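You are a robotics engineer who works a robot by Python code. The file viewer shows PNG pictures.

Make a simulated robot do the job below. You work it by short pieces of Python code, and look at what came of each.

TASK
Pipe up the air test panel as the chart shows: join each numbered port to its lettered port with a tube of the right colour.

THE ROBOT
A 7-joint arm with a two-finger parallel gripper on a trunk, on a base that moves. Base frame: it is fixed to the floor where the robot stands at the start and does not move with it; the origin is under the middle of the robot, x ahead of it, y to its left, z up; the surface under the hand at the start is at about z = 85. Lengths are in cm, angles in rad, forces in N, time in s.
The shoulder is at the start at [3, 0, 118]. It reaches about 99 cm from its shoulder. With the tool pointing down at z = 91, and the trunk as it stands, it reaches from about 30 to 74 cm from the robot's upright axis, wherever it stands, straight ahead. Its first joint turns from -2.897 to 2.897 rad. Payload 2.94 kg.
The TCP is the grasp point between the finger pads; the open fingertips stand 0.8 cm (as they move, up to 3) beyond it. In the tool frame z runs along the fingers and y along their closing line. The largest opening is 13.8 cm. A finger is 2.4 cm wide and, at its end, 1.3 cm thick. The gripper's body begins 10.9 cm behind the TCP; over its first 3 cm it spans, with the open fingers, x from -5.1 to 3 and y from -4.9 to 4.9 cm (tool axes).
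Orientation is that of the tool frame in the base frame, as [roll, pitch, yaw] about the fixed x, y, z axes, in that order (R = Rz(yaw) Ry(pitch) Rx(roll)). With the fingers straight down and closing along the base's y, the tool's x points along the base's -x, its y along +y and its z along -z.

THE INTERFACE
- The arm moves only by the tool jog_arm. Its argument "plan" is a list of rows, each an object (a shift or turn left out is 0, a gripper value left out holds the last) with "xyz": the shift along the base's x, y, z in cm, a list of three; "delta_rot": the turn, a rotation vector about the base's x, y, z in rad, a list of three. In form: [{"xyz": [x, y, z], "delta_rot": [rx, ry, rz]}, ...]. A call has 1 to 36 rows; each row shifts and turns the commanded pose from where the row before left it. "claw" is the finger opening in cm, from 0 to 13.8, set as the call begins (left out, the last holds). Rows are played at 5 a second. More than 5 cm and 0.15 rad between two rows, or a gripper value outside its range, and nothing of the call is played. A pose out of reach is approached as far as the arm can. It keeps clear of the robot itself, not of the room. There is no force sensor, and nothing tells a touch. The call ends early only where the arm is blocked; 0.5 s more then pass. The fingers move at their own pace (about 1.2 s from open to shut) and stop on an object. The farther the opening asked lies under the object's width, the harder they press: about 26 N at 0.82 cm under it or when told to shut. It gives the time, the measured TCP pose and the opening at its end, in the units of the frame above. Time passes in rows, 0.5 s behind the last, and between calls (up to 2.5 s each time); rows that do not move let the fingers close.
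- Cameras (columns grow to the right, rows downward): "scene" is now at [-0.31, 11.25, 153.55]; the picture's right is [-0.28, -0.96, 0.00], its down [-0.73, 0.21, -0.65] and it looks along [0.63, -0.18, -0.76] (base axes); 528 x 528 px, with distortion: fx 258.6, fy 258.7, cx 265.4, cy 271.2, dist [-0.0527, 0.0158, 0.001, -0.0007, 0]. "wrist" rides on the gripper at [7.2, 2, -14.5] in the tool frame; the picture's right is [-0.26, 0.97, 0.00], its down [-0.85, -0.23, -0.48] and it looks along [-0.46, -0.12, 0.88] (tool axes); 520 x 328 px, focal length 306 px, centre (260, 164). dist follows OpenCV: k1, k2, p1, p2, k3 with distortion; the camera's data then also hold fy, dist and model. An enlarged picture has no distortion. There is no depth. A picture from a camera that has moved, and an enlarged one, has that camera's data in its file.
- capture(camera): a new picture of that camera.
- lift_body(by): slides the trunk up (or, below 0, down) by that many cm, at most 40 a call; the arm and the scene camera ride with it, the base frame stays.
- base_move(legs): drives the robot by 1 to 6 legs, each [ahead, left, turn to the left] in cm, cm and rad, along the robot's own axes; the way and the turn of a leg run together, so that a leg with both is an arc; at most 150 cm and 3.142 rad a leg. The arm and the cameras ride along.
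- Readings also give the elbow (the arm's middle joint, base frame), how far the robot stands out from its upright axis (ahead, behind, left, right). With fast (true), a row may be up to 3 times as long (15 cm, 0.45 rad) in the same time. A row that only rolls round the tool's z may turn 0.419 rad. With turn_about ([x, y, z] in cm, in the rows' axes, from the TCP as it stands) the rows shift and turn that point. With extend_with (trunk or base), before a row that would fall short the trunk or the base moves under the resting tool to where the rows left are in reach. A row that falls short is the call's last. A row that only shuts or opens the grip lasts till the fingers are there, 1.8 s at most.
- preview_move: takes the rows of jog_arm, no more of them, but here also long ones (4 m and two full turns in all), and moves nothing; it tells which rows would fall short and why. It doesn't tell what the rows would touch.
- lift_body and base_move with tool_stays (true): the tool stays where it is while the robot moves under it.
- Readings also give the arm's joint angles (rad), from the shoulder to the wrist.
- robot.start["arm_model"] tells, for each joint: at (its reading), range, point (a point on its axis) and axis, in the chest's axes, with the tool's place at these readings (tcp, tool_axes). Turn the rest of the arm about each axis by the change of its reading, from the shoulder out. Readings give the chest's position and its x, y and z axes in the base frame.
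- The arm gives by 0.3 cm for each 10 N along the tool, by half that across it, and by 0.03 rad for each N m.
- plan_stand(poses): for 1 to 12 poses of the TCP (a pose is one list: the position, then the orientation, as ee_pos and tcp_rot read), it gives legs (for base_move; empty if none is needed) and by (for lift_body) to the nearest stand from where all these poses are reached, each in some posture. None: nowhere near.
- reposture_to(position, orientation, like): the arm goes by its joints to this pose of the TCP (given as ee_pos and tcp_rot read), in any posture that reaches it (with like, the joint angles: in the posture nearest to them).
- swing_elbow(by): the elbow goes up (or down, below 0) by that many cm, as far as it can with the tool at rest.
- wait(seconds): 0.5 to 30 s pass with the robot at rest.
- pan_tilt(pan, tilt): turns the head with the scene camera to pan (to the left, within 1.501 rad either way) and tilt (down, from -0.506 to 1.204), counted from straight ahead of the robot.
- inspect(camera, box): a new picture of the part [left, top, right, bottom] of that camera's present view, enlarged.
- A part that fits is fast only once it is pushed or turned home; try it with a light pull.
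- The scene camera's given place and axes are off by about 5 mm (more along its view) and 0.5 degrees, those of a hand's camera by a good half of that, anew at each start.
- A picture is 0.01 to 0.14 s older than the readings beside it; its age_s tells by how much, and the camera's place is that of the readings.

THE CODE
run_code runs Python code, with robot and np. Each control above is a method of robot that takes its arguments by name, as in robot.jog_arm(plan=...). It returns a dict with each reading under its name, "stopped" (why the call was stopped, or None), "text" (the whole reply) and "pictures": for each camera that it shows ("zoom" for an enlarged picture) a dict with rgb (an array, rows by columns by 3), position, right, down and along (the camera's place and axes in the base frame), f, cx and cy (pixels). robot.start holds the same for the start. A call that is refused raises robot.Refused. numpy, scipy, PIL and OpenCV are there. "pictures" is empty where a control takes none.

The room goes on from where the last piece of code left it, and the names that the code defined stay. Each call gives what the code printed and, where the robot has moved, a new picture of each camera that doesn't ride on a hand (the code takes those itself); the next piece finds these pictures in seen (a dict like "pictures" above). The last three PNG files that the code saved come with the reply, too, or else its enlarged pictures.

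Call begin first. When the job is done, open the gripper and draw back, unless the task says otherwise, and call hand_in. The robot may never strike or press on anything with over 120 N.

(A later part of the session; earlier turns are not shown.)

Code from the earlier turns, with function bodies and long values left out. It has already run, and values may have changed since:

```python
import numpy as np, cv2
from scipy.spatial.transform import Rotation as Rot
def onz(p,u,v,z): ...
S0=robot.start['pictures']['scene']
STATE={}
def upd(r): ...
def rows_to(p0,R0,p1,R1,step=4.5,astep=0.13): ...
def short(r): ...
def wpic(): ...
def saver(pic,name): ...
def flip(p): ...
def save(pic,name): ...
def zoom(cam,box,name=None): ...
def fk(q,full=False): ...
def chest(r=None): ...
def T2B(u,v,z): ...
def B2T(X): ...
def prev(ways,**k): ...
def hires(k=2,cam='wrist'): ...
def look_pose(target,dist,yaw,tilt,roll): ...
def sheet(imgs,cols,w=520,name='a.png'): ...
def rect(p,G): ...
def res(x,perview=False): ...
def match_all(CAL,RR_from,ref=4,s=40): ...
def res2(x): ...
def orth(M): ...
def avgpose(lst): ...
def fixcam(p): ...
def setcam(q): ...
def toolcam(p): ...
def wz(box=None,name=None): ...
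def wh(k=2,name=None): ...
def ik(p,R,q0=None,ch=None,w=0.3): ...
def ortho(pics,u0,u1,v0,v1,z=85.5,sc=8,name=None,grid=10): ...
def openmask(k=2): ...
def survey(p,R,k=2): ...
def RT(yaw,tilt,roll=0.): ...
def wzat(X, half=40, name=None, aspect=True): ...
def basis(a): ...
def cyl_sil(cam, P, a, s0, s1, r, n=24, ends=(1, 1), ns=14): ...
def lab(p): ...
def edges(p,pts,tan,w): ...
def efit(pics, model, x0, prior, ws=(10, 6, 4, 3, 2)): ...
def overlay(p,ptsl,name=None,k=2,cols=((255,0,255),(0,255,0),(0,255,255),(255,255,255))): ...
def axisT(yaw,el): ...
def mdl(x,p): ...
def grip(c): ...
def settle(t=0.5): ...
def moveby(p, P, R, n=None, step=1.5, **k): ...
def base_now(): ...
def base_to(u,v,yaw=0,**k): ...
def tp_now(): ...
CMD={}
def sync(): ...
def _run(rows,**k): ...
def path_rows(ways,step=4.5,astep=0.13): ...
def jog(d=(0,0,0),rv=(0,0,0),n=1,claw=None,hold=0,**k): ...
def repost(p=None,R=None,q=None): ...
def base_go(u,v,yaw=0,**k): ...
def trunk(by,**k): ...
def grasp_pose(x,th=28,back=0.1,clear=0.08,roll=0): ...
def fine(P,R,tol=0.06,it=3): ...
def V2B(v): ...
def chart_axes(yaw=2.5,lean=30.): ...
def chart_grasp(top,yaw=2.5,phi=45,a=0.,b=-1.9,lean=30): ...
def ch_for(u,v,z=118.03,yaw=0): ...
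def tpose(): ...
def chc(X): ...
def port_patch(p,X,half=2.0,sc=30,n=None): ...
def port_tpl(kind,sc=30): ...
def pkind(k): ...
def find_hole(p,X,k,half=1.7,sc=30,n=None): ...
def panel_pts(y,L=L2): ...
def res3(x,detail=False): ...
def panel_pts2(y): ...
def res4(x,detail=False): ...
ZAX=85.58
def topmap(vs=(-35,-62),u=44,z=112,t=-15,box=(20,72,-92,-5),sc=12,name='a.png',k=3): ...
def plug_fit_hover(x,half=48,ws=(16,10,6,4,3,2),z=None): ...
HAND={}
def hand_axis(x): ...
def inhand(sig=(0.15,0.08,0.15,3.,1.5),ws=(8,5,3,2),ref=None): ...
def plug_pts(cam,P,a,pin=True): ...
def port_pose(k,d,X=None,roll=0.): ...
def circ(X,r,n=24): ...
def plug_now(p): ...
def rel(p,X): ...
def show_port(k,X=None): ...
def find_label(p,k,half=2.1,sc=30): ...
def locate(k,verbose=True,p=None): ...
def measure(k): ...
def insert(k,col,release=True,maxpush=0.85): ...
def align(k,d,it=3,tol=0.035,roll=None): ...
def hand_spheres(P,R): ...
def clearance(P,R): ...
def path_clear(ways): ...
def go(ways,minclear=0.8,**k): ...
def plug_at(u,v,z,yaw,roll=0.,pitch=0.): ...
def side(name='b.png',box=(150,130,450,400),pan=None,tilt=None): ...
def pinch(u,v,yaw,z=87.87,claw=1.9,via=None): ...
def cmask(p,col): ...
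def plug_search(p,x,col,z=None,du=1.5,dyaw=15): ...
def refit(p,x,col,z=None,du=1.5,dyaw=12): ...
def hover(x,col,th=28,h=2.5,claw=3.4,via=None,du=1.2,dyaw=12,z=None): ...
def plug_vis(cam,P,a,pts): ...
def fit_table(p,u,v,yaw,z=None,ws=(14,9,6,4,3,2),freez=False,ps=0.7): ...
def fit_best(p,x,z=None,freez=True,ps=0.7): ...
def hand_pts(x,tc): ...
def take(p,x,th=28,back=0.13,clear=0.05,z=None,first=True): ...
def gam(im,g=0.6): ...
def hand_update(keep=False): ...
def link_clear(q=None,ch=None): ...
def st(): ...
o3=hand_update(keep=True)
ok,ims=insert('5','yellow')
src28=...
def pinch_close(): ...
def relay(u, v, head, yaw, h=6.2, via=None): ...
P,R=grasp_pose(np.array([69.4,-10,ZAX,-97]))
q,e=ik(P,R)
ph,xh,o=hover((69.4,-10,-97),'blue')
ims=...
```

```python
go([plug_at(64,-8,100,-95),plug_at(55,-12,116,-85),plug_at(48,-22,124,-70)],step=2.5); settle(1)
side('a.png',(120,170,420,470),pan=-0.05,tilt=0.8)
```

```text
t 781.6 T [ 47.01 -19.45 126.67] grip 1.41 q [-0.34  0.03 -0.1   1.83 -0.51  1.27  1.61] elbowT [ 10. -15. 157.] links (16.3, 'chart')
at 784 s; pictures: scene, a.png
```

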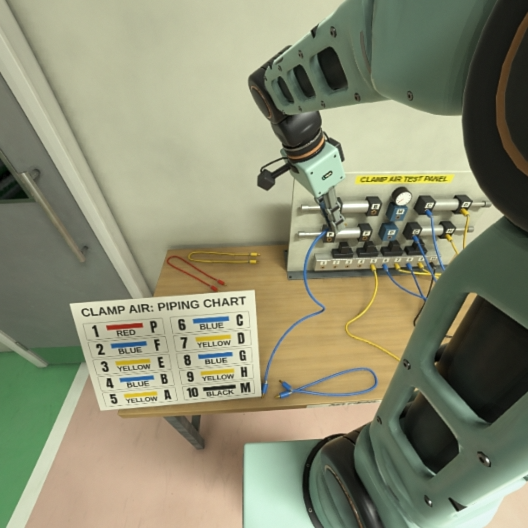

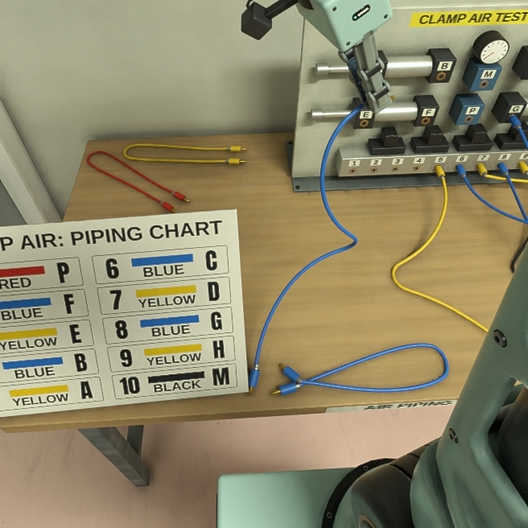

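```python
go([plug_at(60,-24,122,-40),plug_at(61,-34,108,-15),plug_at(60,-39,98,-5,-8)],step=2)
base_go(-7,-32,tool_stays=True); trunk(-14,tool_stays=True); st()
HAND['roll']=-10
go([port_pose('4',4.5,roll=-10)],step=2); settle(); o3=hand_update(keep=True)
ok,ims=insert('4','blue'); sheet([o3]+ims,3,400,'b.png')
if ok:
    go([(T2B(50,-32,110),RT(0,15))],quiet=True)
    ms=topmap(vs=(-24,),u=36,z=112,t=-12,box=(20,72,-62,0),sc=12)
```

```text
t 790.9 T [ 57.49 -38.49 100.36] grip 1.41 q [ 0.48  0.53  0.08  2.01 -0.05  0.09 -0.32] elbowT [ 24. -26. 151.] links (16.4, 'chart')
base [ -7.41 -32.24  -0.02] None tcp [ 57.006 -38.597 100.38 ]
trunk left [-29.5, 15.9] None
t 798.8 T [ 56.87 -38.58 100.4 ] grip 1.41 q [-0.21  0.42 -0.32  1.72 -0.02  0.53  0.01] elbowT [ 13. -29. 139.] links (18.1, 'panel')
t 800.2 T [ 60.96 -40.7   93.54] grip 1.41 q [-0.06  0.6  -0.21  1.65  0.03  0.4  -0.16] elbowT [ 19. -31. 136.] links (14.5, 'panel')
 hand [ -1.058  -0.043   3.501 -27.704  -0.226] d [-0.004 -0.008  0.011  0.688 -0.226] {'n': 30, 'inl': 0.9, 'med': 0.47} 1.41
 aligned 4 it 4 feat 6 [-0.02   0.066  0.018] [-1.93   0.077 -0.008 -0.179  0.094]
 in -0.75 [-0.937 -0.025 -0.077 -0.163 -0.167]
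 push 0.4 [-0.246 -0.045 -0.078 -0.201 -0.79 ]
 push 0.55 [ 0.067 -0.042 -0.075 -0.213 -0.608]
 pull [ 0.071 -0.03  -0.005 -0.255  0.377]
RESULT 4 True
at 821 s; pictures: scene, b.png, a.png
```

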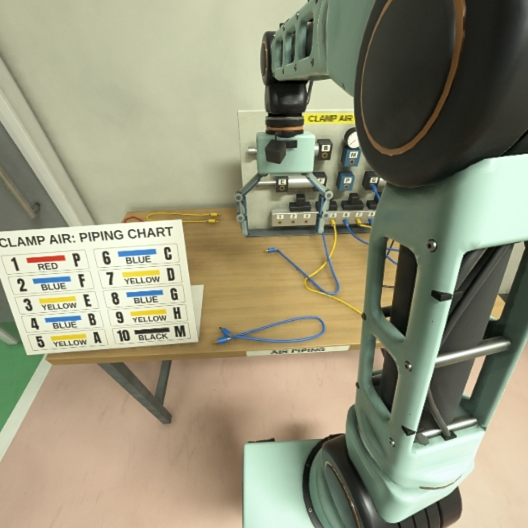

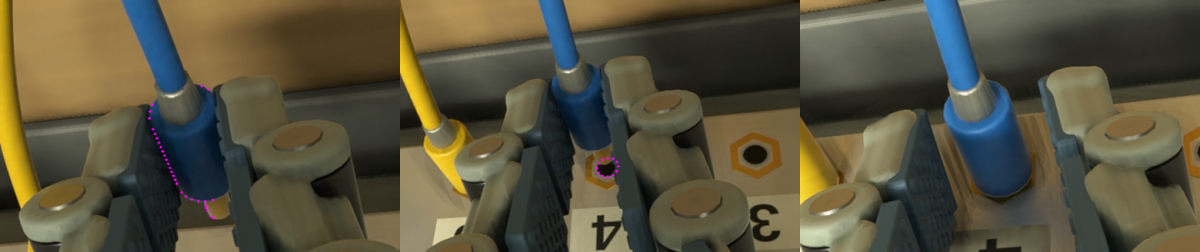

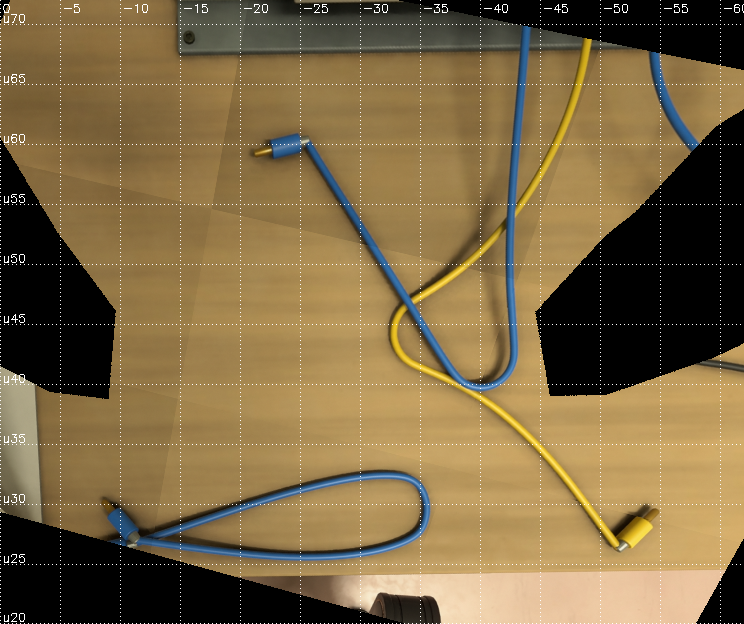

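```python
ph,xh,o=hover((59.6,-22.7,103),'blue',th=8,via=[(T2B(50,-24,108),RT(50,5))]); st(); ims=[o]
if ph['good']:
    o1=take(ph,xh,th=8); ims.append(o1); jog((0,0,2.5),n=2)
    go([plug_at(50,-17,89,100),plug_at(39,-15,88,95),plug_at(39,-15,85.75,95)],step=1.5)
    grip(3.0); HAND.clear(); jog((0,0,8),n=3)
    go([(T2B(42,-22,108),RT(30,0))],quiet=True)
    ms=topmap(vs=(-24,),u=36,z=112,t=-12,box=(20,72,-62,0),sc=10)
sheet(ims,3,300,'b.png')
```

```text
fit [ 59.386 -22.527  85.58  103.782] search 0.66 {'n': 64, 'inl': 0.88, 'med': 0.23}
t 826.2 T [ 59.99 -24.23  90.65] grip 3.41 q [ 0.01  0.95  0.16  0.96  0.01  1.26 -1.71] elbowT [ 27. -32. 126.] links (1.6, 'panel')
 low [ 59.364 -22.557  85.599 103.768  -0.08 ] {'n': 64, 'inl': 0.88, 'med': 0.2}
 down [ 59.363 -22.562  85.589 103.787   0.04 ] {'n': 55, 'inl': 0.96, 'med': 0.2} e [ 0.059  0.062 -0.077]
 tool [-1.413 -0.072  2.715] ahead of finger 0.18 grip 1.39
t 834.7 T [ 39.28 -16.77  88.26] grip 1.39 q [-0.11  0.46  0.17  1.93  0.09  0.74 -1.46] elbowT [ 15. -29. 138.] links (10.7, 'chart')
at 841 s; pictures: scene, a.png, b.png
```

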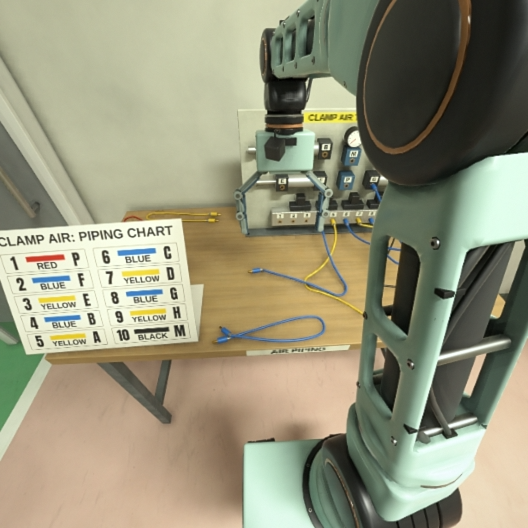

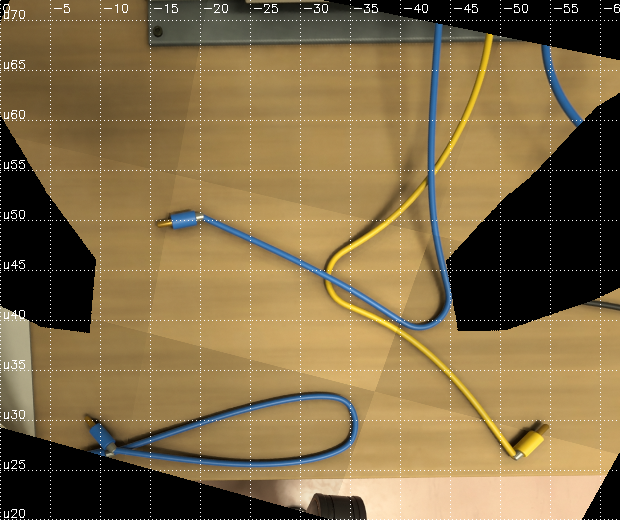

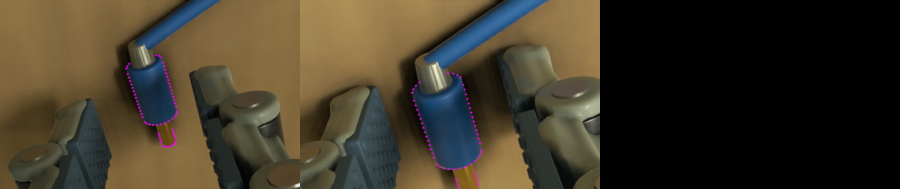

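```python
for z in (85,95,100,103): print(z,onz(S0,222,428,z))
for th,roll in ((0,0),(0,6),(15,0),(28,0)):
  for bu,bv in ((4,-12),(7,-12),(9,-12)):
    P,R=grasp_pose(np.array([77.7,-3.4,ZAX,-94]),th); R=Rot.from_rotvec(axisT(-94,0)*np.radians(roll)).as_matrix()@R
    ch=ch_for(bu,bv,121.5); q,e=ik(P,R,ch=ch); print(th,roll,bu,np.round(q,2),round(e,2),link_clear(q,ch),clearance(P,R))
m=survey(T2B(30,-40,100),RT(150,15,0)) if False else None
robot.pan_tilt(pan=0,tilt=1.2); save(robot.capture(camera='scene')['pictures']['scene'],'a.png'); robot.pan_tilt(pan=0,tilt=0.8)
```

```text
85 [13.207 17.812 85.   ]
95 [11.235 16.855 95.   ]
100 [ 10.249  16.376 100.   ]
103 [  9.658  16.089 103.   ]
0 0 4 [-0.14  1.57  0.    0.19 -0.    1.38  1.78] 0.33 (-0.2, 'chart') (4.1, 'wall', 1)
0 0 7 [-0.15  1.31 -0.    0.72 -0.    1.11  1.79] 0.0 (4.4, 'panel') (4.1, 'wall', 1)
0 0 9 [-0.15  1.22 -0.    0.91 -0.    1.02  1.79] 0.0 (4.4, 'panel') (4.1, 'wall', 1)
0 6 4 [-0.15  1.32 -0.    0.7  -0.02  1.02  1.8 ] 0.0 (5.0, 'panel') (5.6, 'wall', 1)
0 6 7 [-0.16  1.19 -0.    0.97 -0.03  0.88  1.81] 0.0 (5.0, 'panel') (5.6, 'wall', 1)
0 6 9 [-0.16  1.13 -0.    1.1  -0.03  0.81  1.82] 0.0 (4.9, 'panel') (5.6, 'wall', 1)
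15 0 4 [-0.24  1.57 -0.01  0.19 -0.24  1.42  1.92] 1.85 (-1.0, 'chart') (3.8, 'wall', 1)
15 0 7 [-0.26  1.47 -0.02  0.4  -0.23  1.36  1.95] 0.0 (2.6, 'chart') (3.8, 'wall', 1)
15 0 9 [-0.27  1.33 -0.02  0.7  -0.24  1.21  2.  ] 0.0 (4.2, 'wall') (3.8, 'wall', 1)
28 0 4 [-0.32  1.6  -0.01  0.19 -0.44  1.47  2.02] 3.62 (-1.9, 'chart') (3.6, 'wall', 1)
28 0 7 [-0.34  1.6  -0.02  0.19 -0.42  1.52  2.03] 1.53 (-2.1, 'chart') (3.6, 'wall', 1)
28 0 9 [-0.35  1.61 -0.04  0.19 -0.41  1.55  2.04] 0.15 (-2.2, 'chart') (3.6, 'wall', 1)
at 843 s; pictures: scene, a.png
```

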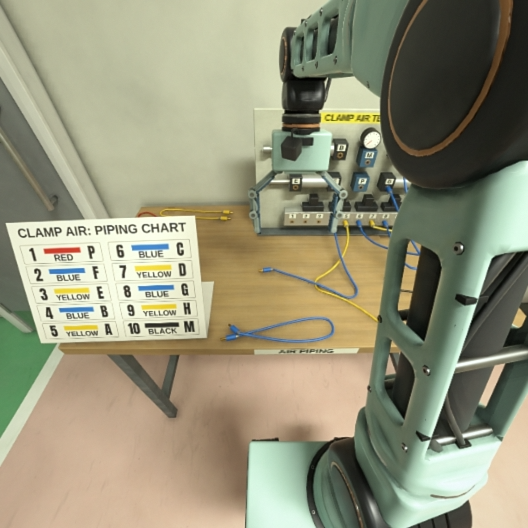

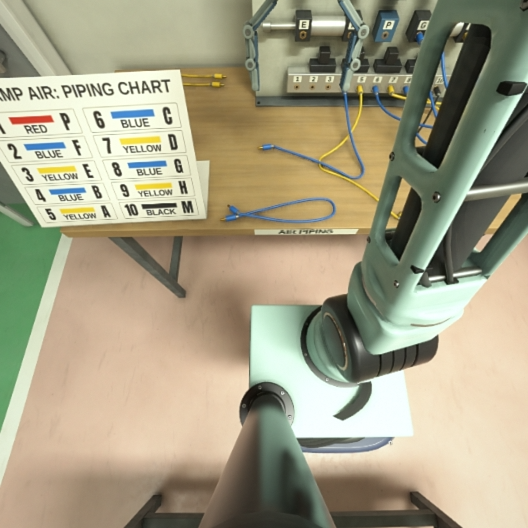

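```python
go([(T2B(42,-28,114),RT(-30,0))],claw=3.0,quiet=True)
trunk(14); base_go(0,-13); base_go(6.8,-13)
P,R=grasp_pose(np.array([77.8,-3.3,ZAX,-95]),0);q,e=ik(P,R);print(q,e,link_clear(q),clearance(P,R))
go([(T2B(64,-2,120),RT(-90,0))]); repost(T2B(72,-1.5,106),R)
assert link_clear()[0]>4
ph,xh,o=hover((77.8,-3.3,-95),'yellow',th=0,claw=3.0); st(); save(dict(rgb=o),'a.png')
```

```text
trunk left [-43.5, 1.9] None
base [ -0.15 -12.1   -0.31] None tcp [ 49.369  -8.671 128.2  ]
base [  6.62 -13.47  -0.42] None tcp [ 56.265  -9.452 128.2  ]
[-0.169  1.341 -0.     0.651 -0.     1.149  1.824] 9.026220615113253e-09 (4.2, 'panel') (4.0, 'wall', 1)
t 854.6 T [ 64.15  -2.03 120.11] grip 2.95 q [-0.4   0.53 -0.3   1.26  0.15  1.37  1.68] elbowT [ 29.  -6. 151.] links (11.2, 'chart')
t 856.5 T [ 72.04  -1.54 105.95] grip 2.95 q [-0.18  0.86  0.01  1.07 -0.01  1.21  1.85] elbowT [ 39.  -8. 142.] links (8.8, 'panel')
fit [  77.485   -2.877   85.58  -102.189] search 0.53 {'n': 42, 'inl': 0.38, 'med': 1.22}
t 858.9 T [78.02 -1.86 90.26] grip 2.95 q [-0.17  1.29 -0.    0.69  0.    1.16  1.82] elbowT [ 45.  -7. 128.] links (4.4, 'panel')
at 859 s; pictures: scene, a.png
```

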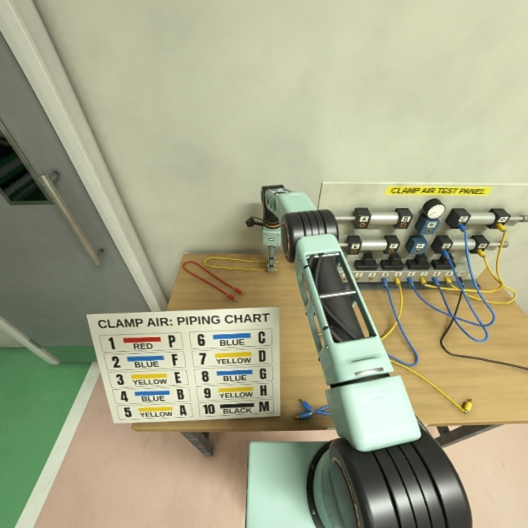

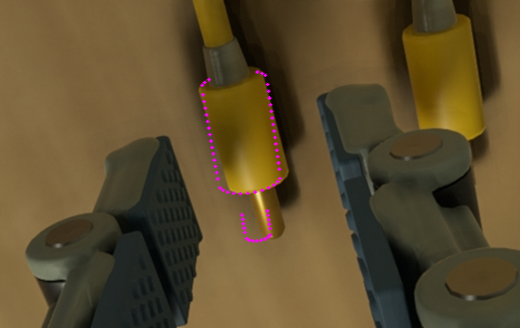

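```python
xh,inf,pts=fit_best(ph,np.array([77.65,-2.9,ZAX,-95,0]),freez=False); print(xh,inf)
assert inf['inl']>0.75
o1=take(ph,xh,th=0); jog((0,0,3),n=2); st()
go([plug_at(70,-2,96,-95),plug_at(60,-8,94,-90),plug_at(58,-24,90,-70)],step=2); settle()
save(dict(rgb=o1),'b.png'); side('a.png',(120,170,420,470))
```

```text
[ 77.692  -2.915  85.58  -95.537  -0.   ] {'n': 64, 'inl': 0.86, 'med': 0.23}
 low [ 77.655  -2.829  85.734 -95.56   -0.249] {'n': 58, 'inl': 0.9, 'med': 0.19}
 down [ 77.703  -2.906  85.699 -95.524  -0.075] {'n': 50, 'inl': 0.9, 'med': 0.11} e [ 0.059 -0.072 -0.112]
 down [ 77.713  -2.91   85.725 -95.588  -0.093] {'n': 52, 'inl': 0.92, 'med': 0.15} e [ 0.059  0.024 -0.123]
 down [ 77.636  -2.831  85.637 -95.422  -0.044] {'n': 51, 'inl': 0.88, 'med': 0.13} e [0.059 0.035 0.005]
 tool [-1.29   0.066  2.275] ahead of finger 0.09 grip 1.39
t 865.4 T [77.63 -1.41 90.92] grip 1.39 q [-0.18  1.28 -0.01  0.69  0.01  1.18  1.84] elbowT [ 45.  -7. 129.] links (4.8, 'wall')
t 870.1 T [ 57.77 -22.77  92.11] grip 1.39 q [ 0.27  0.72  0.11  1.82 -0.12  0.6   1.12] elbowT [ 35. -20. 146.] links (4.8, 'panel')
at 871 s; pictures: scene, b.png, a.png
```

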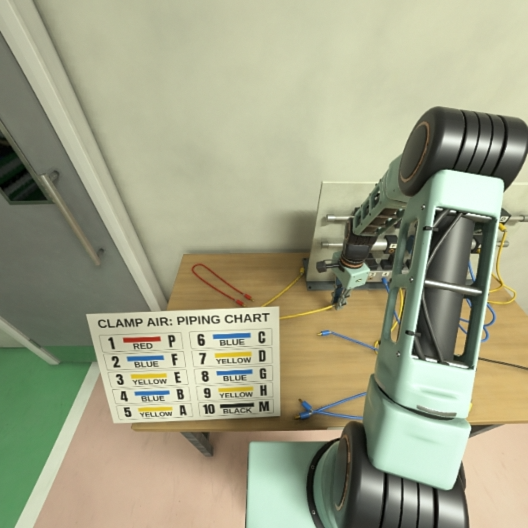

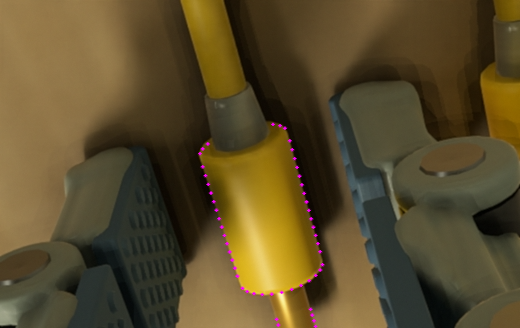

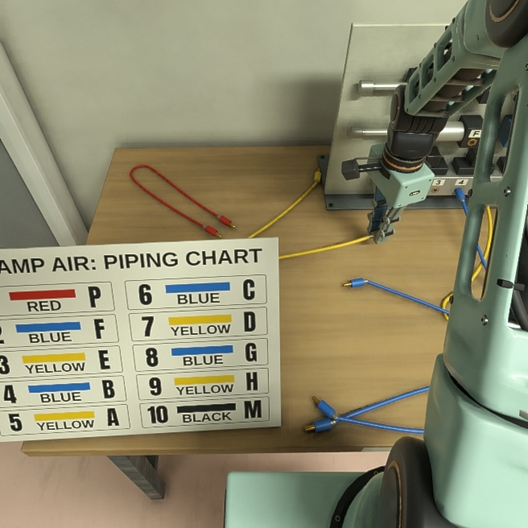

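```python
go([plug_at(54,-16,100,-80),plug_at(50,-10,116,-90)],step=1.5); settle(1)
a=side(None,(120,170,420,470))
go([plug_at(47,-12,123,-90)],step=1); settle(1)
b=side(None,(120,170,420,470)); sheet([a['rgb'],b['rgb']],2,500)
```

```text
t 875.2 T [ 50.1   -8.58 118.41] grip 1.39 q [-0.03  0.1   0.1   1.89 -0.01  1.14  1.7 ] elbowT [ 17. -13. 157.] links (11.0, 'chart')
t 878.8 T [ 46.99 -10.36 125.41] grip 1.39 q [-0.16 -0.02 -0.08  1.83 -0.    1.33  1.66] elbowT [ 12. -13. 157.] links (11.0, 'chart')
at 880 s; pictures: scene, a.png
```

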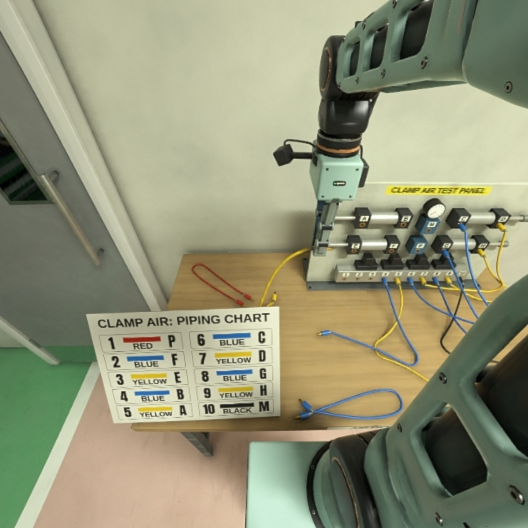

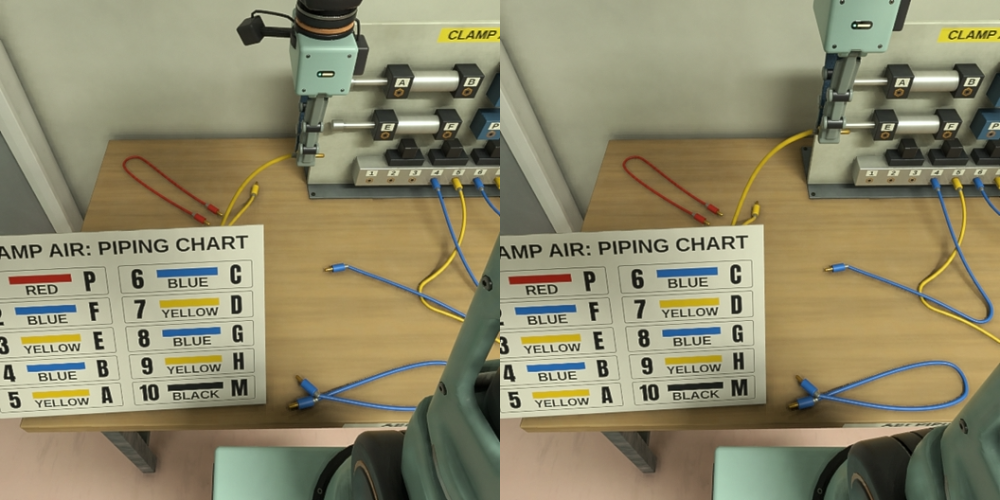

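```python
go([plug_at(48,-26,120,-80),plug_at(50,-34,106,-65),plug_at(57,-30,92,-50),plug_at(57,-30,86.5,-50)],step=1.5)
base_go(-6,-24,tool_stays=True); trunk(-13,tool_stays=True); st()
go([plug_at(57,-30,85.72,-50)],step=0.5); grip(3.0); HAND.clear(); jog((0,0,6),n=3)
ms=topmap(vs=(-18,),u=46,z=112,t=-5,box=(30,82,-52,15),sc=10)
```

```text
t 887.5 T [ 56.19 -28.86  88.95] grip 1.39 q [ 0.19  0.8  -0.17  1.81  0.24  0.55  0.36] elbowT [ 37. -19. 144.] links (6.4, 'panel')
base [ -5.78 -23.48  -0.31] None tcp [ 56.277 -29.037  88.92 ]
trunk left [-30.5, 14.9] None
t 894.9 T [ 56.3  -29.18  89.03] grip 1.39 q [-0.06  0.78 -0.24  1.36  0.2   1.02  0.66] elbowT [ 25. -23. 132.] links (6.5, 'panel')
t 895.6 T [ 56.05 -29.06  87.9 ] grip 1.39 q [-0.06  0.8  -0.23  1.36  0.2   1.01  0.66] elbowT [ 25. -23. 131.] links (6.4, 'panel')
at 900 s; pictures: scene, a.png
```

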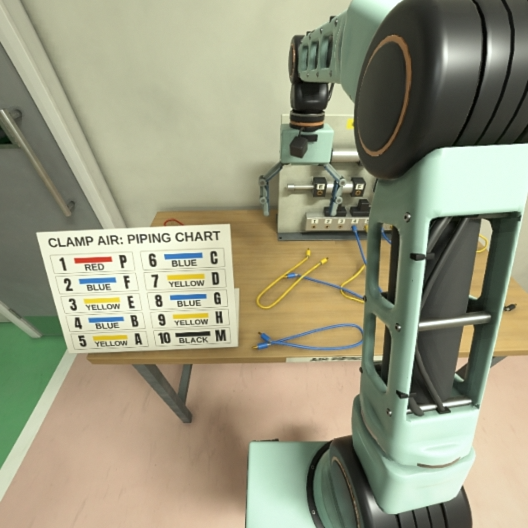

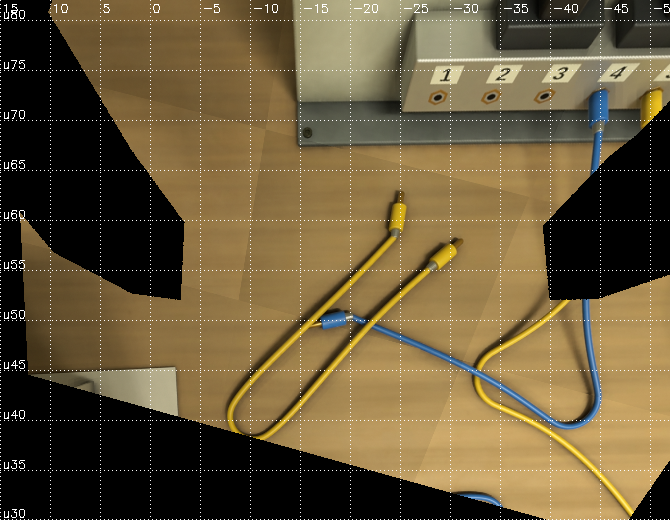

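```python
ph,xh,o=hover((61.4,-24.9,-6),'yellow',claw=3.0); st(); ims=[o]
if ph['good']:
    o1=take(ph,xh); ims.append(o1); jog((0,0,2.5),n=2)
    go([plug_at(62,-12,89,-10),plug_at(62,0,88,-15),plug_at(62,0,85.72,-15)],step=1.5)
    grip(3.0); HAND.clear(); jog((0,0,10),n=3); st()
    ms=topmap(vs=(-18,),u=46,z=112,t=-5,box=(30,82,-52,15),sc=10)
sheet(ims,3,300,'b.png')
```

```text
fit [ 61.279 -24.958  85.58   -9.323] search 0.59 {'n': 61, 'inl': 0.89, 'med': 0.16}
t 902.5 T [ 58.97 -24.52  90.48] grip 3.01 q [-0.1   0.56 -0.1   1.8   0.    0.29  0.12] elbowT [ 19. -22. 137.] links (13.3, 'chart')
 low [ 61.272 -24.888  85.644  -9.446  -0.808] {'n': 60, 'inl': 0.95, 'med': 0.18}
 down [ 61.334 -24.891  85.609  -9.392  -0.751] {'n': 58, 'inl': 0.95, 'med': 0.15} e [-0.05  0.04 -0.15]
 down [ 61.235 -24.836  85.575  -9.346  -0.786] {'n': 59, 'inl': 1.0, 'med': 0.18} e [ 0.045  0.038 -0.012]
 tool [-1.125  0.038  3.439] ahead of finger 0.18 grip 1.41
Traceback (most recent call last):
  File "code117", line 5, in <module>
    go([plug_at(62,-12,89,-10),plug_at(62,0,88,-15),plug_at(62,0,85.72,-15)],step=1.5)
    ~~^^^^^^^^^^^^^^^^^^^^^^^^^^^^^^^^^^^^^^^^^^^^^^^^^^^^^^^^^^^^^^^^^^^^^^^^^^^^^^^^
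RuntimeError: clearance (-4.7, 'chart', 6, array([59.5,  0.7, 88.2]))
at 908 s; pictures: scene, 2084_zoom.png, 2087_zoom.png, 2090_zoom.png
```

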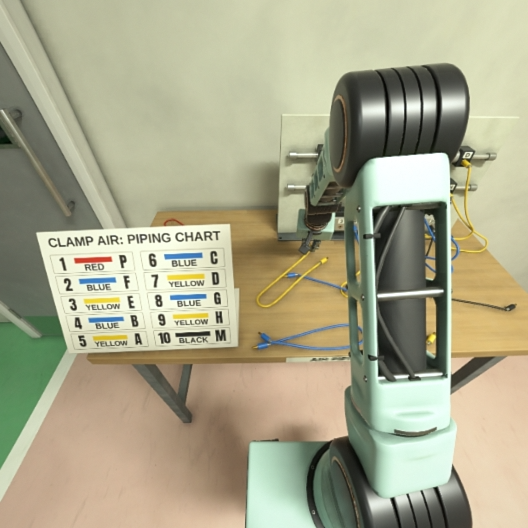

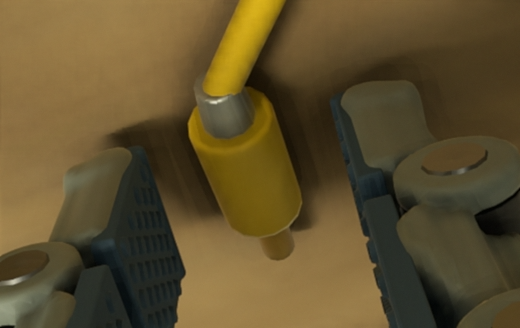

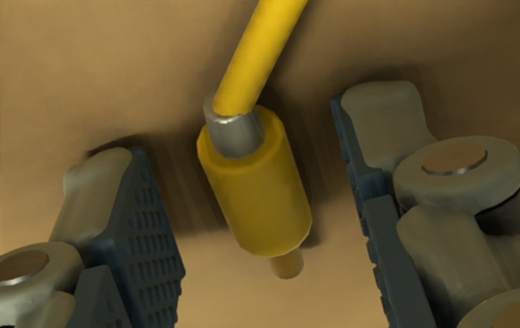

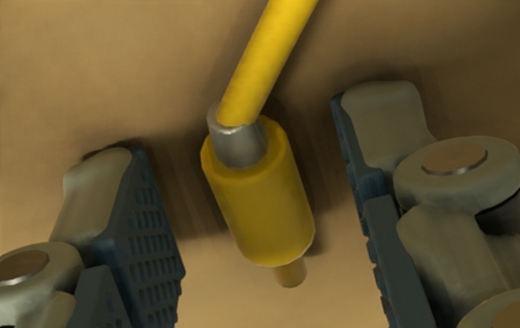

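```python
go([plug_at(62,-16,89,5),plug_at(62,-8,88,20),plug_at(62,-8,85.72,20)],step=1.5)
grip(3.0); HAND.clear(); go([(CMD['p']+T2B(0,-1,6),None),(T2B(54,-20,106),RT(0,10))],quiet=True)
ms=topmap(vs=(-20,),u=46,z=112,t=-5,box=(30,82,-52,15),sc=10)
```

```text
t 911.3 T [59.59 -8.81 88.16] grip 1.41 q [-0.1   0.66  0.15  1.73 -0.05  0.26 -0.12] elbowT [ 22. -21. 135.] links (3.3, 'chart')
at 915 s; pictures: scene, a.png
```

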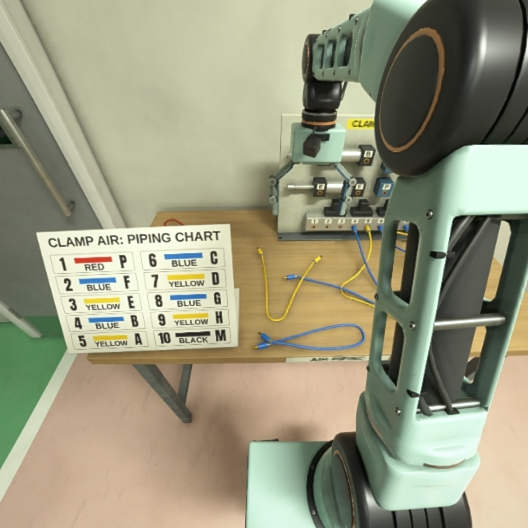

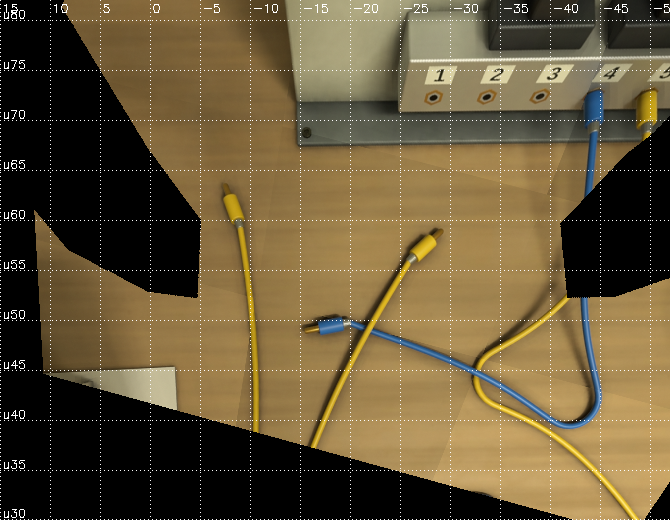

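```python
base_go(-9,-30)
ph,xh,o=hover((58.1,-28.1,-46),'yellow',claw=3.2); st(); ims=[o]
if ph['good']:
    o1=take(ph,xh); jog((0,0,2.5),n=2); settle(); o2=hand_update(); ims+=[o1]; HAND['roll']=0
    go([plug_at(60,-32,91,-20),port_pose('3',4.5)],step=2); settle(); o3=hand_update(keep=True)
    ok,i2=insert('3','yellow'); ims+=i2
    if ok:
        go([(T2B(52,-28,110),RT(0,15))],quiet=True)
        ms=topmap(vs=(-22,),u=40,z=113,t=-10,box=(20,76,-60,5),sc=10)
sheet(ims,4,320,'b.png')
```

```text
base [ -8.3  -29.92  -0.31] None tcp [ 42.752 -26.778 111.96 ]
fit [ 58.046 -28.218  85.58  -46.798] search 0.56 {'n': 63, 'inl': 0.98, 'med': 0.27}
t 920.6 T [ 56.5  -26.21  90.55] grip 3.17 q [-0.46  0.72 -0.3   1.55 -0.36  0.68  1.31] elbowT [ 18. -20. 133.] links (7.2, 'chart')
 low [ 57.964 -28.227  85.628 -46.893  -0.891] {'n': 62, 'inl': 1.0, 'med': 0.21}
 down [ 57.996 -28.215  85.701 -46.886  -0.809] {'n': 60, 'inl': 0.97, 'med': 0.21} e [ 0.134 -0.006 -0.069]
 tool [-1.148  0.082  3.517] ahead of finger 0.24 grip 1.41
 hand [ -1.164  -0.022   3.556 -29.492  -0.115] d [-0.016  0.013  0.039 -0.757 -0.115] {'n': 25, 'inl': 0.48, 'med': 1.1} 1.41
t 927.8 T [ 60.47 -36.43  93.64] grip 1.41 q [ 0.34  0.63  0.32  1.62 -0.29  0.41  0.08] elbowT [ 17. -37. 136.] links (15.5, 'panel')
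 hand [ -1.146   0.002   3.556 -30.008   0.197] d [ 0.002  0.037  0.039 -1.273  0.197] {'n': 29, 'inl': 0.9, 'med': 0.5} 1.41
 aligned 3 it 2 feat 7 [-0.049  0.05   0.048] [-1.95   0.03   0.022 -0.082 -0.372]
 in -0.75 [-0.934 -0.021 -0.134 -0.251 -0.571]
 push 0.4 [-0.037 -0.005 -0.18  -0.063 -1.151]
 pull [-0.037  0.012 -0.119 -0.195 -0.439]
RESULT 3 True
at 943 s; pictures: scene, a.png, b.png
```

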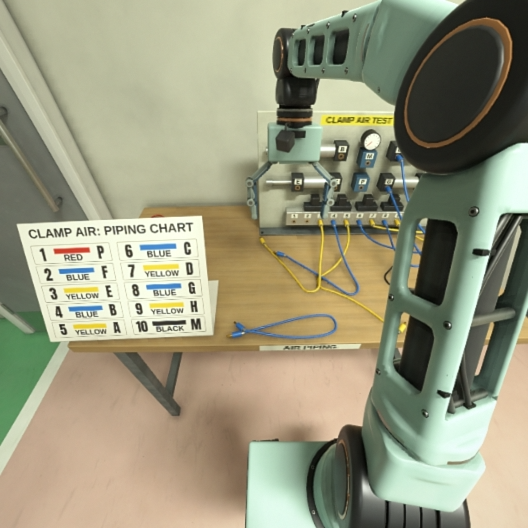

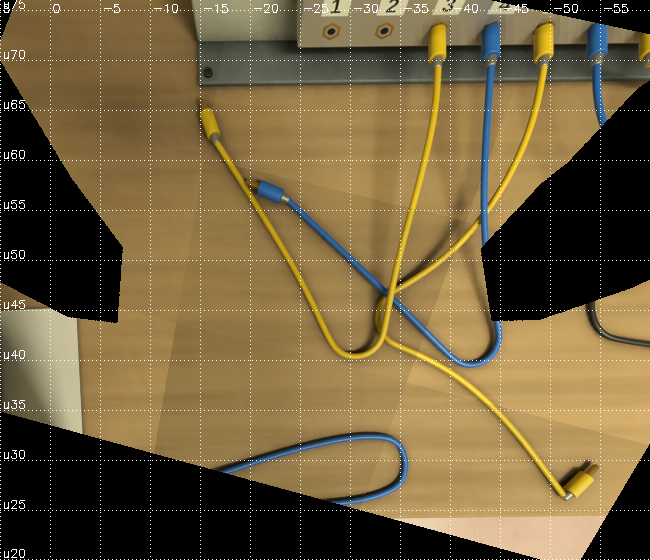

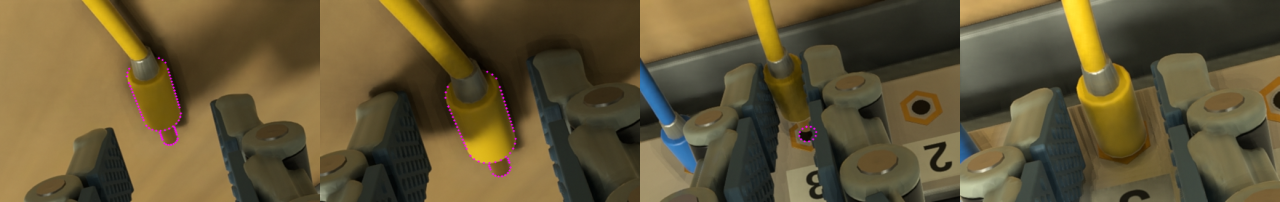

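```python
o=pinch(29.4,-35.45,0); save(dict(rgb=o),'b.png'); st()
pinch_close()
go([(T2B(31,-33,98),None),(T2B(33,-24,112),None),(T2B(33,-20,119),None)],step=1.5); settle(2)
side('a.png',(140,170,400,430))
```

```text
t 947.5 T [ 29.3  -35.35  89.1 ] grip 1.9 q [ 0.41  0.26  0.3   2.26 -0.13  0.64 -0.02] elbowT [  6. -35. 142.] links (25.7, 'chart')
pinch 0.61 0.48
t 957.7 T [ 32.95 -19.93 119.12] grip 0.48 q [ 0.18  0.05  0.47  1.56 -0.03  1.53  0.29] elbowT [ -1. -30. 144.] links (30.9, 'chart')
at 960 s; pictures: scene, b.png, a.png
```

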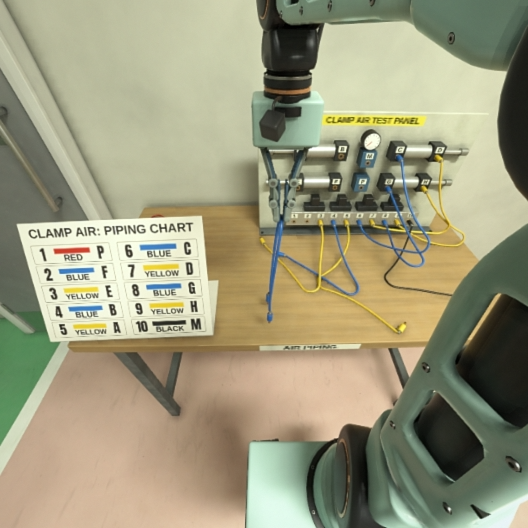

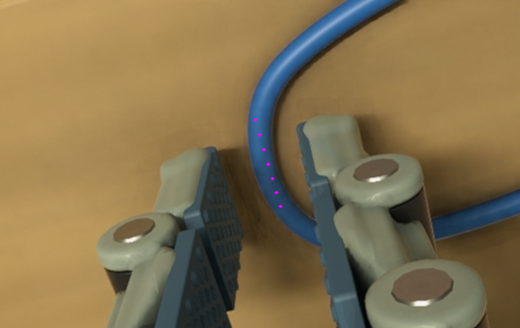

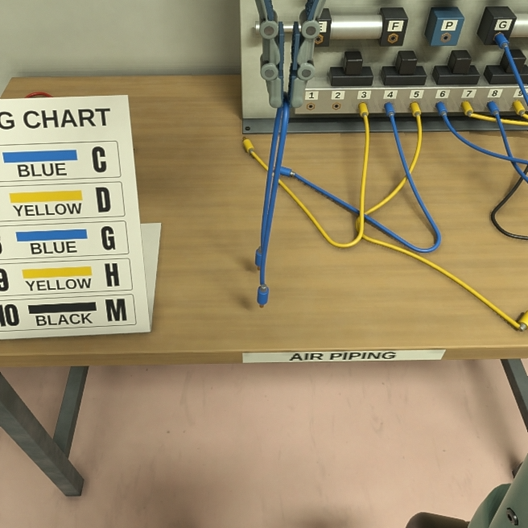

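```python
go([(T2B(32,-14,119),None)],step=0.8); settle(2)
go([(T2B(32,-15,115.5),None),(T2B(32,-22,111),None),(T2B(32,-33,101),None),(T2B(32,-39,89),None)],step=1.2)
grip(1.9); jog((0,0,8),n=3)
ms=topmap(vs=(-24,),u=34,z=113,t=-14,box=(20,72,-60,5),sc=10)
```

```text
t 964.3 T [ 32.   -13.72 119.12] grip 0.48 q [ 0.07  0.09  0.54  1.52 -0.05  1.54  0.46] elbowT [  1. -29. 144.] links (29.6, 'chart')
t 974.0 T [ 31.85 -38.9   89.03] grip 0.48 q [ 0.48  0.33  0.3   2.16 -0.15  0.67 -0.08] elbowT [  7. -36. 142.] links (26.0, 'table')
at 978 s; pictures: scene, a.png
```

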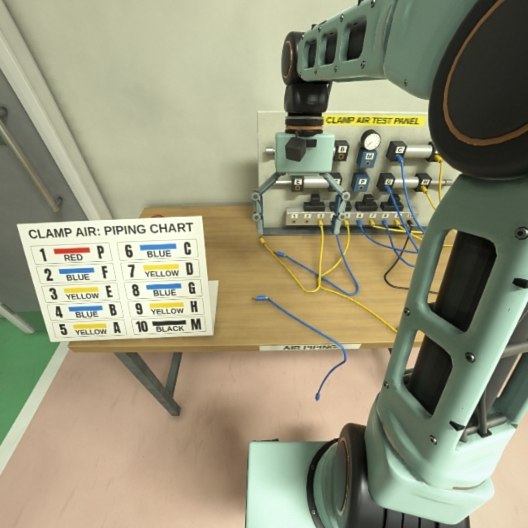

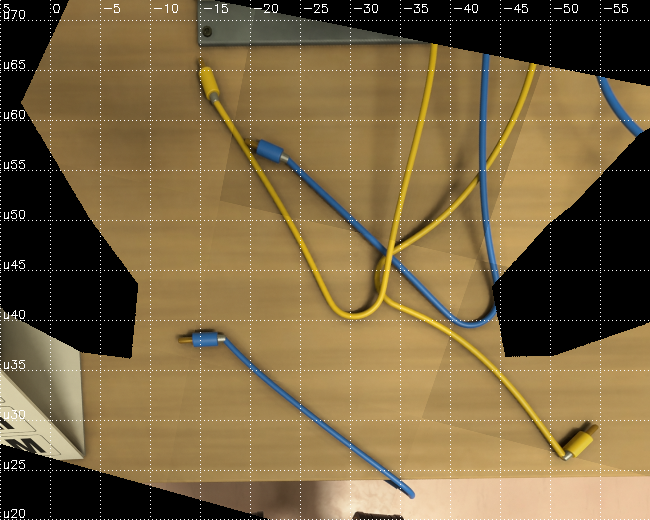

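```python
ph,xh,o=hover((38.1,-14.2,90),'blue',claw=3.6,du=1.6,dyaw=18); st(); ims=[o]
if ph['good']:
    o1=take(ph,xh); jog((0,0,2.5),n=2); settle(); o2=hand_update(); ims+=[o1,o2]
sheet(ims,3,400)
```

```text
fit [ 37.983 -14.172  85.58   92.848] search 0.53 {'n': 62, 'inl': 0.92, 'med': 0.41}
t 985.6 T [ 38.07 -16.69  90.89] grip 3.61 q [ 0.58  0.57  0.75  1.99  0.17  0.68 -1.63] elbowT [ 13. -41. 137.] links (19.5, 'chart')
 low [ 37.918 -14.35   85.634  92.726  -0.617] {'n': 60, 'inl': 0.93, 'med': 0.35}
 down [ 38.02  -14.342  85.659  92.608  -0.636] {'n': 59, 'inl': 0.98, 'med': 0.38} e [-0.019 -0.016 -0.064]
 tool [-1.044  0.021  3.462] ahead of finger 0.12 grip 1.42
 hand [ -1.143  -0.012   3.465 -28.784  -0.059] d [-0.099  0.023  0.003 -0.094 -0.059] {'n': 29, 'inl': 0.79, 'med': 0.35} 1.42
at 991 s; pictures: scene, a.png
```

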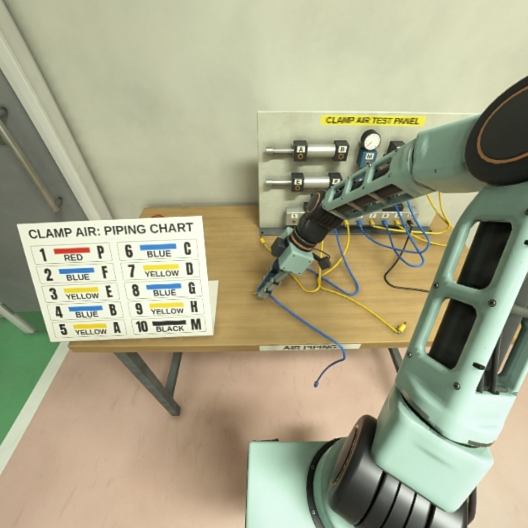

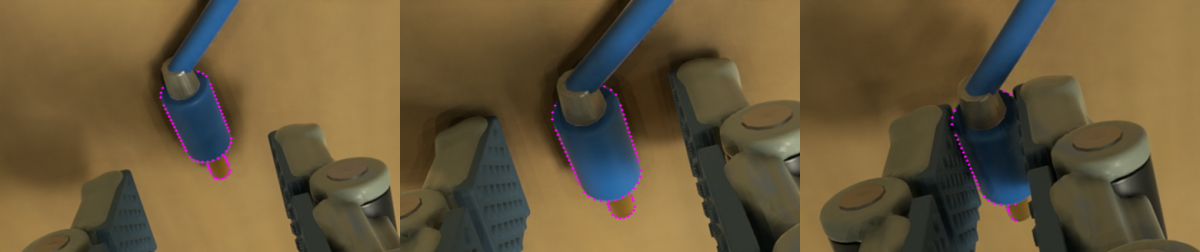

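```python
go([plug_at(40,-20,100,70),plug_at(44,-24,118,40)],step=2); settle(1); a=side(None,(140,150,420,430))
go([plug_at(47,-25,130,20)],step=1); settle(2); b=side(None,(140,150,420,430))
sheet([a['rgb'],b['rgb']],2,500)
```

```text
t 995.2 T [ 41.94 -25.52 120.61] grip 1.42 q [ 0.82 -0.02  0.72  1.69  0.4   1.14 -0.91] elbowT [ -3. -30. 145.] links (31.0, 'table')
t 999.2 T [ 44.56 -25.98 132.67] grip 1.42 q [ 0.7   0.06  0.77  1.27  0.1   1.34 -0.3 ] elbowT [ -1. -32. 144.] links (31.0, 'table')
at 1001 s; pictures: scene, a.png
```

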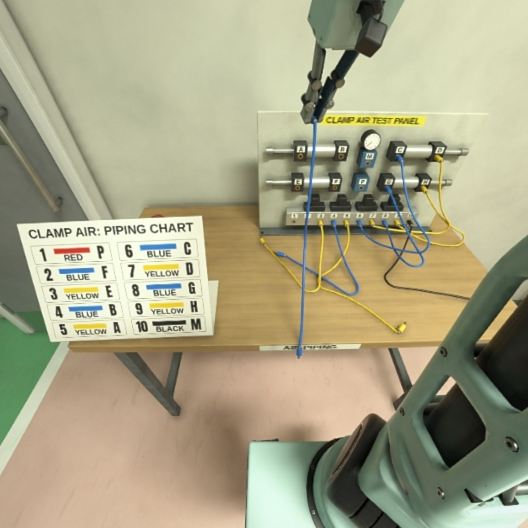

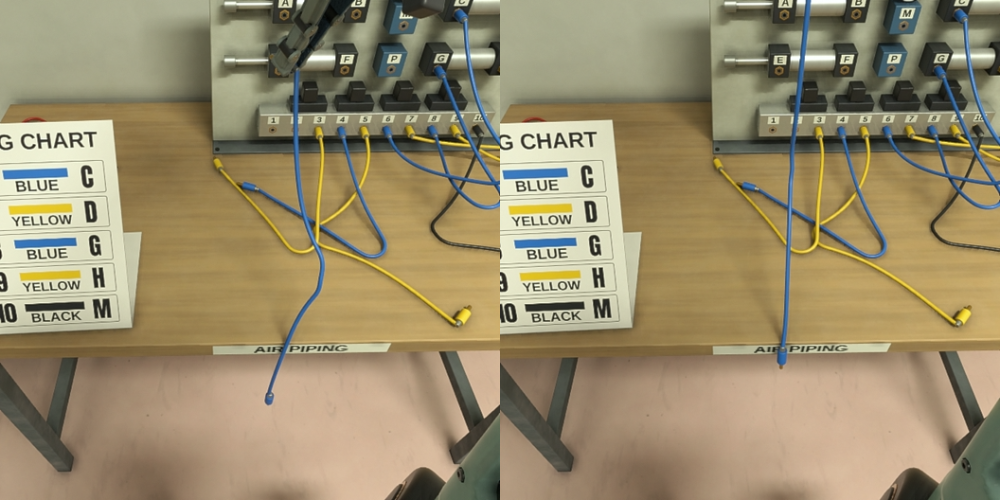

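```python
trunk(8,tool_stays=True)
go([plug_at(48,-25,136,15),plug_at(55,-25,136,5)],step=0.7); settle(2); 
a=side(None,(140,150,420,430)); m=wz(); sheet([a['rgb']],1,528); save(m,'b.png')
```

```text
trunk left [-38.5, 6.9] None
t 1007.9 T [ 52.27 -25.26 138.5 ] grip 1.42 q [ 0.45  0.32  0.81  1.08 -0.32  1.34  0.17] elbowT [  7. -34. 150.] links (31.6, 'chart')
at 1010 s; pictures: scene, a.png, b.png
```

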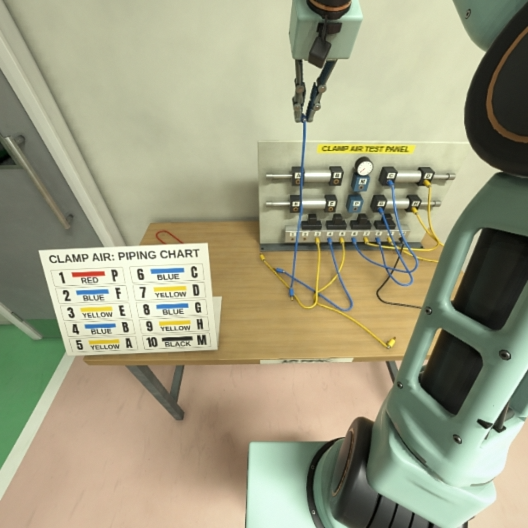

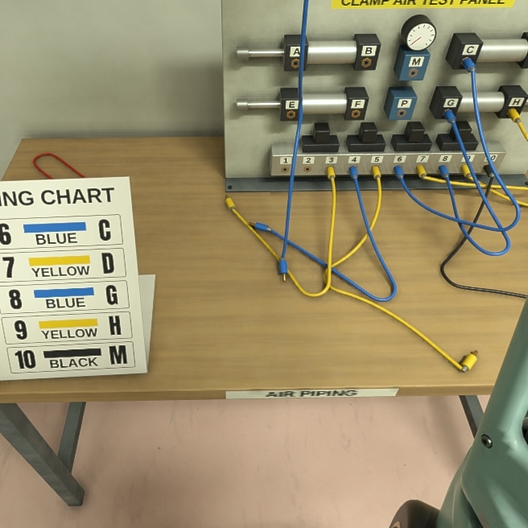

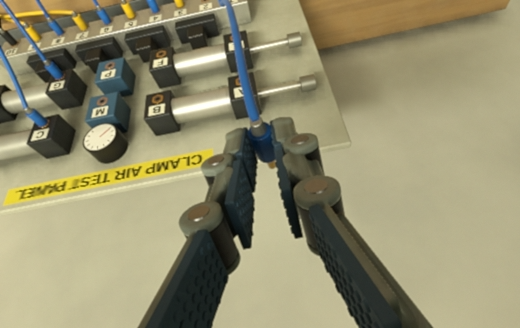

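```python
go([plug_at(57,-16,136,0)],step=0.7,quiet=True); settle(2)
go([plug_at(57,-17,130,0),plug_at(58,-24,120,0)],step=1,quiet=True); settle(1); a=side(None,(160,170,400,410))
go([plug_at(59,-29,108,0)],step=1); settle(1); b=side(None,(160,170,400,410))
sheet([a['rgb'],b['rgb']],2,500)
```

```text
t 1024.8 T [ 56.39 -29.05 110.19] grip 1.42 q [ 0.46  0.47  0.65  1.69 -0.54  0.62  0.43] elbowT [ 12. -37. 147.] links (20.7, 'panel')
at 1026 s; pictures: scene, a.png
```

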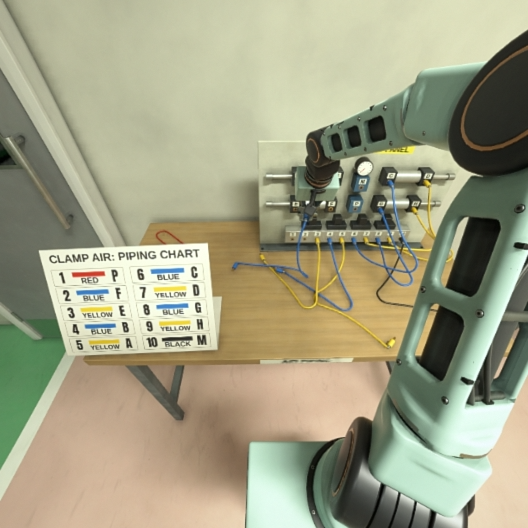

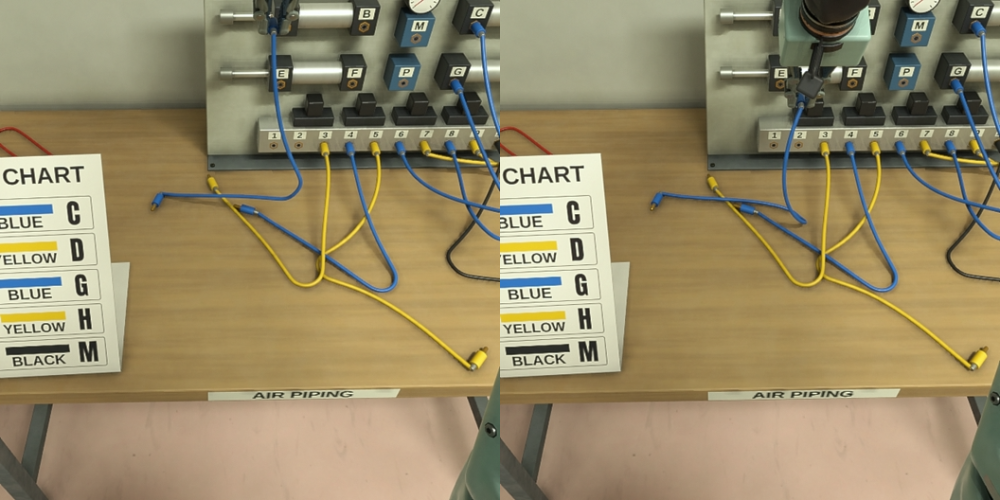

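```python
trunk(-8,tool_stays=True); HAND['roll']=0
go([plug_at(60,-31,98,0),port_pose('2',4.5)],step=1.5); settle(); o3=hand_update(keep=True)
ok,ims=insert('2','blue'); sheet([o3]+ims,3,400,'b.png')
if ok:
    go([(T2B(52,-26,110),RT(0,15))],quiet=True)
    ms=topmap(vs=(-18,),u=42,z=114,t=-8,box=(25,76,-55,10),sc=11)
```

```text
trunk left [-30.5, 14.9] None
t 1031.1 T [ 60.81 -31.7   93.52] grip 1.42 q [ 0.4   0.69  0.55  1.6  -0.68  0.49  0.46] elbowT [ 18. -39. 134.] links (14.9, 'panel')
 hand [ -1.116  -0.04    3.438 -28.499  -0.221] d [-0.072 -0.005 -0.024  0.191 -0.221] {'n': 23, 'inl': 0.74, 'med': 0.43} 1.42
 aligned 2 it 4 feat 4 [-0.053  0.035  0.021] [-2.011 -0.022  0.02  -0.169  0.234]
 in -0.75 [-1.026  0.034 -0.031 -0.137  0.079]
 push 0.4 [-0.003  0.03  -0.031 -0.155 -0.592]
 pull [-0.002  0.035  0.008 -0.185  0.422]
RESULT 2 True
at 1049 s; pictures: scene, b.png, a.png
```

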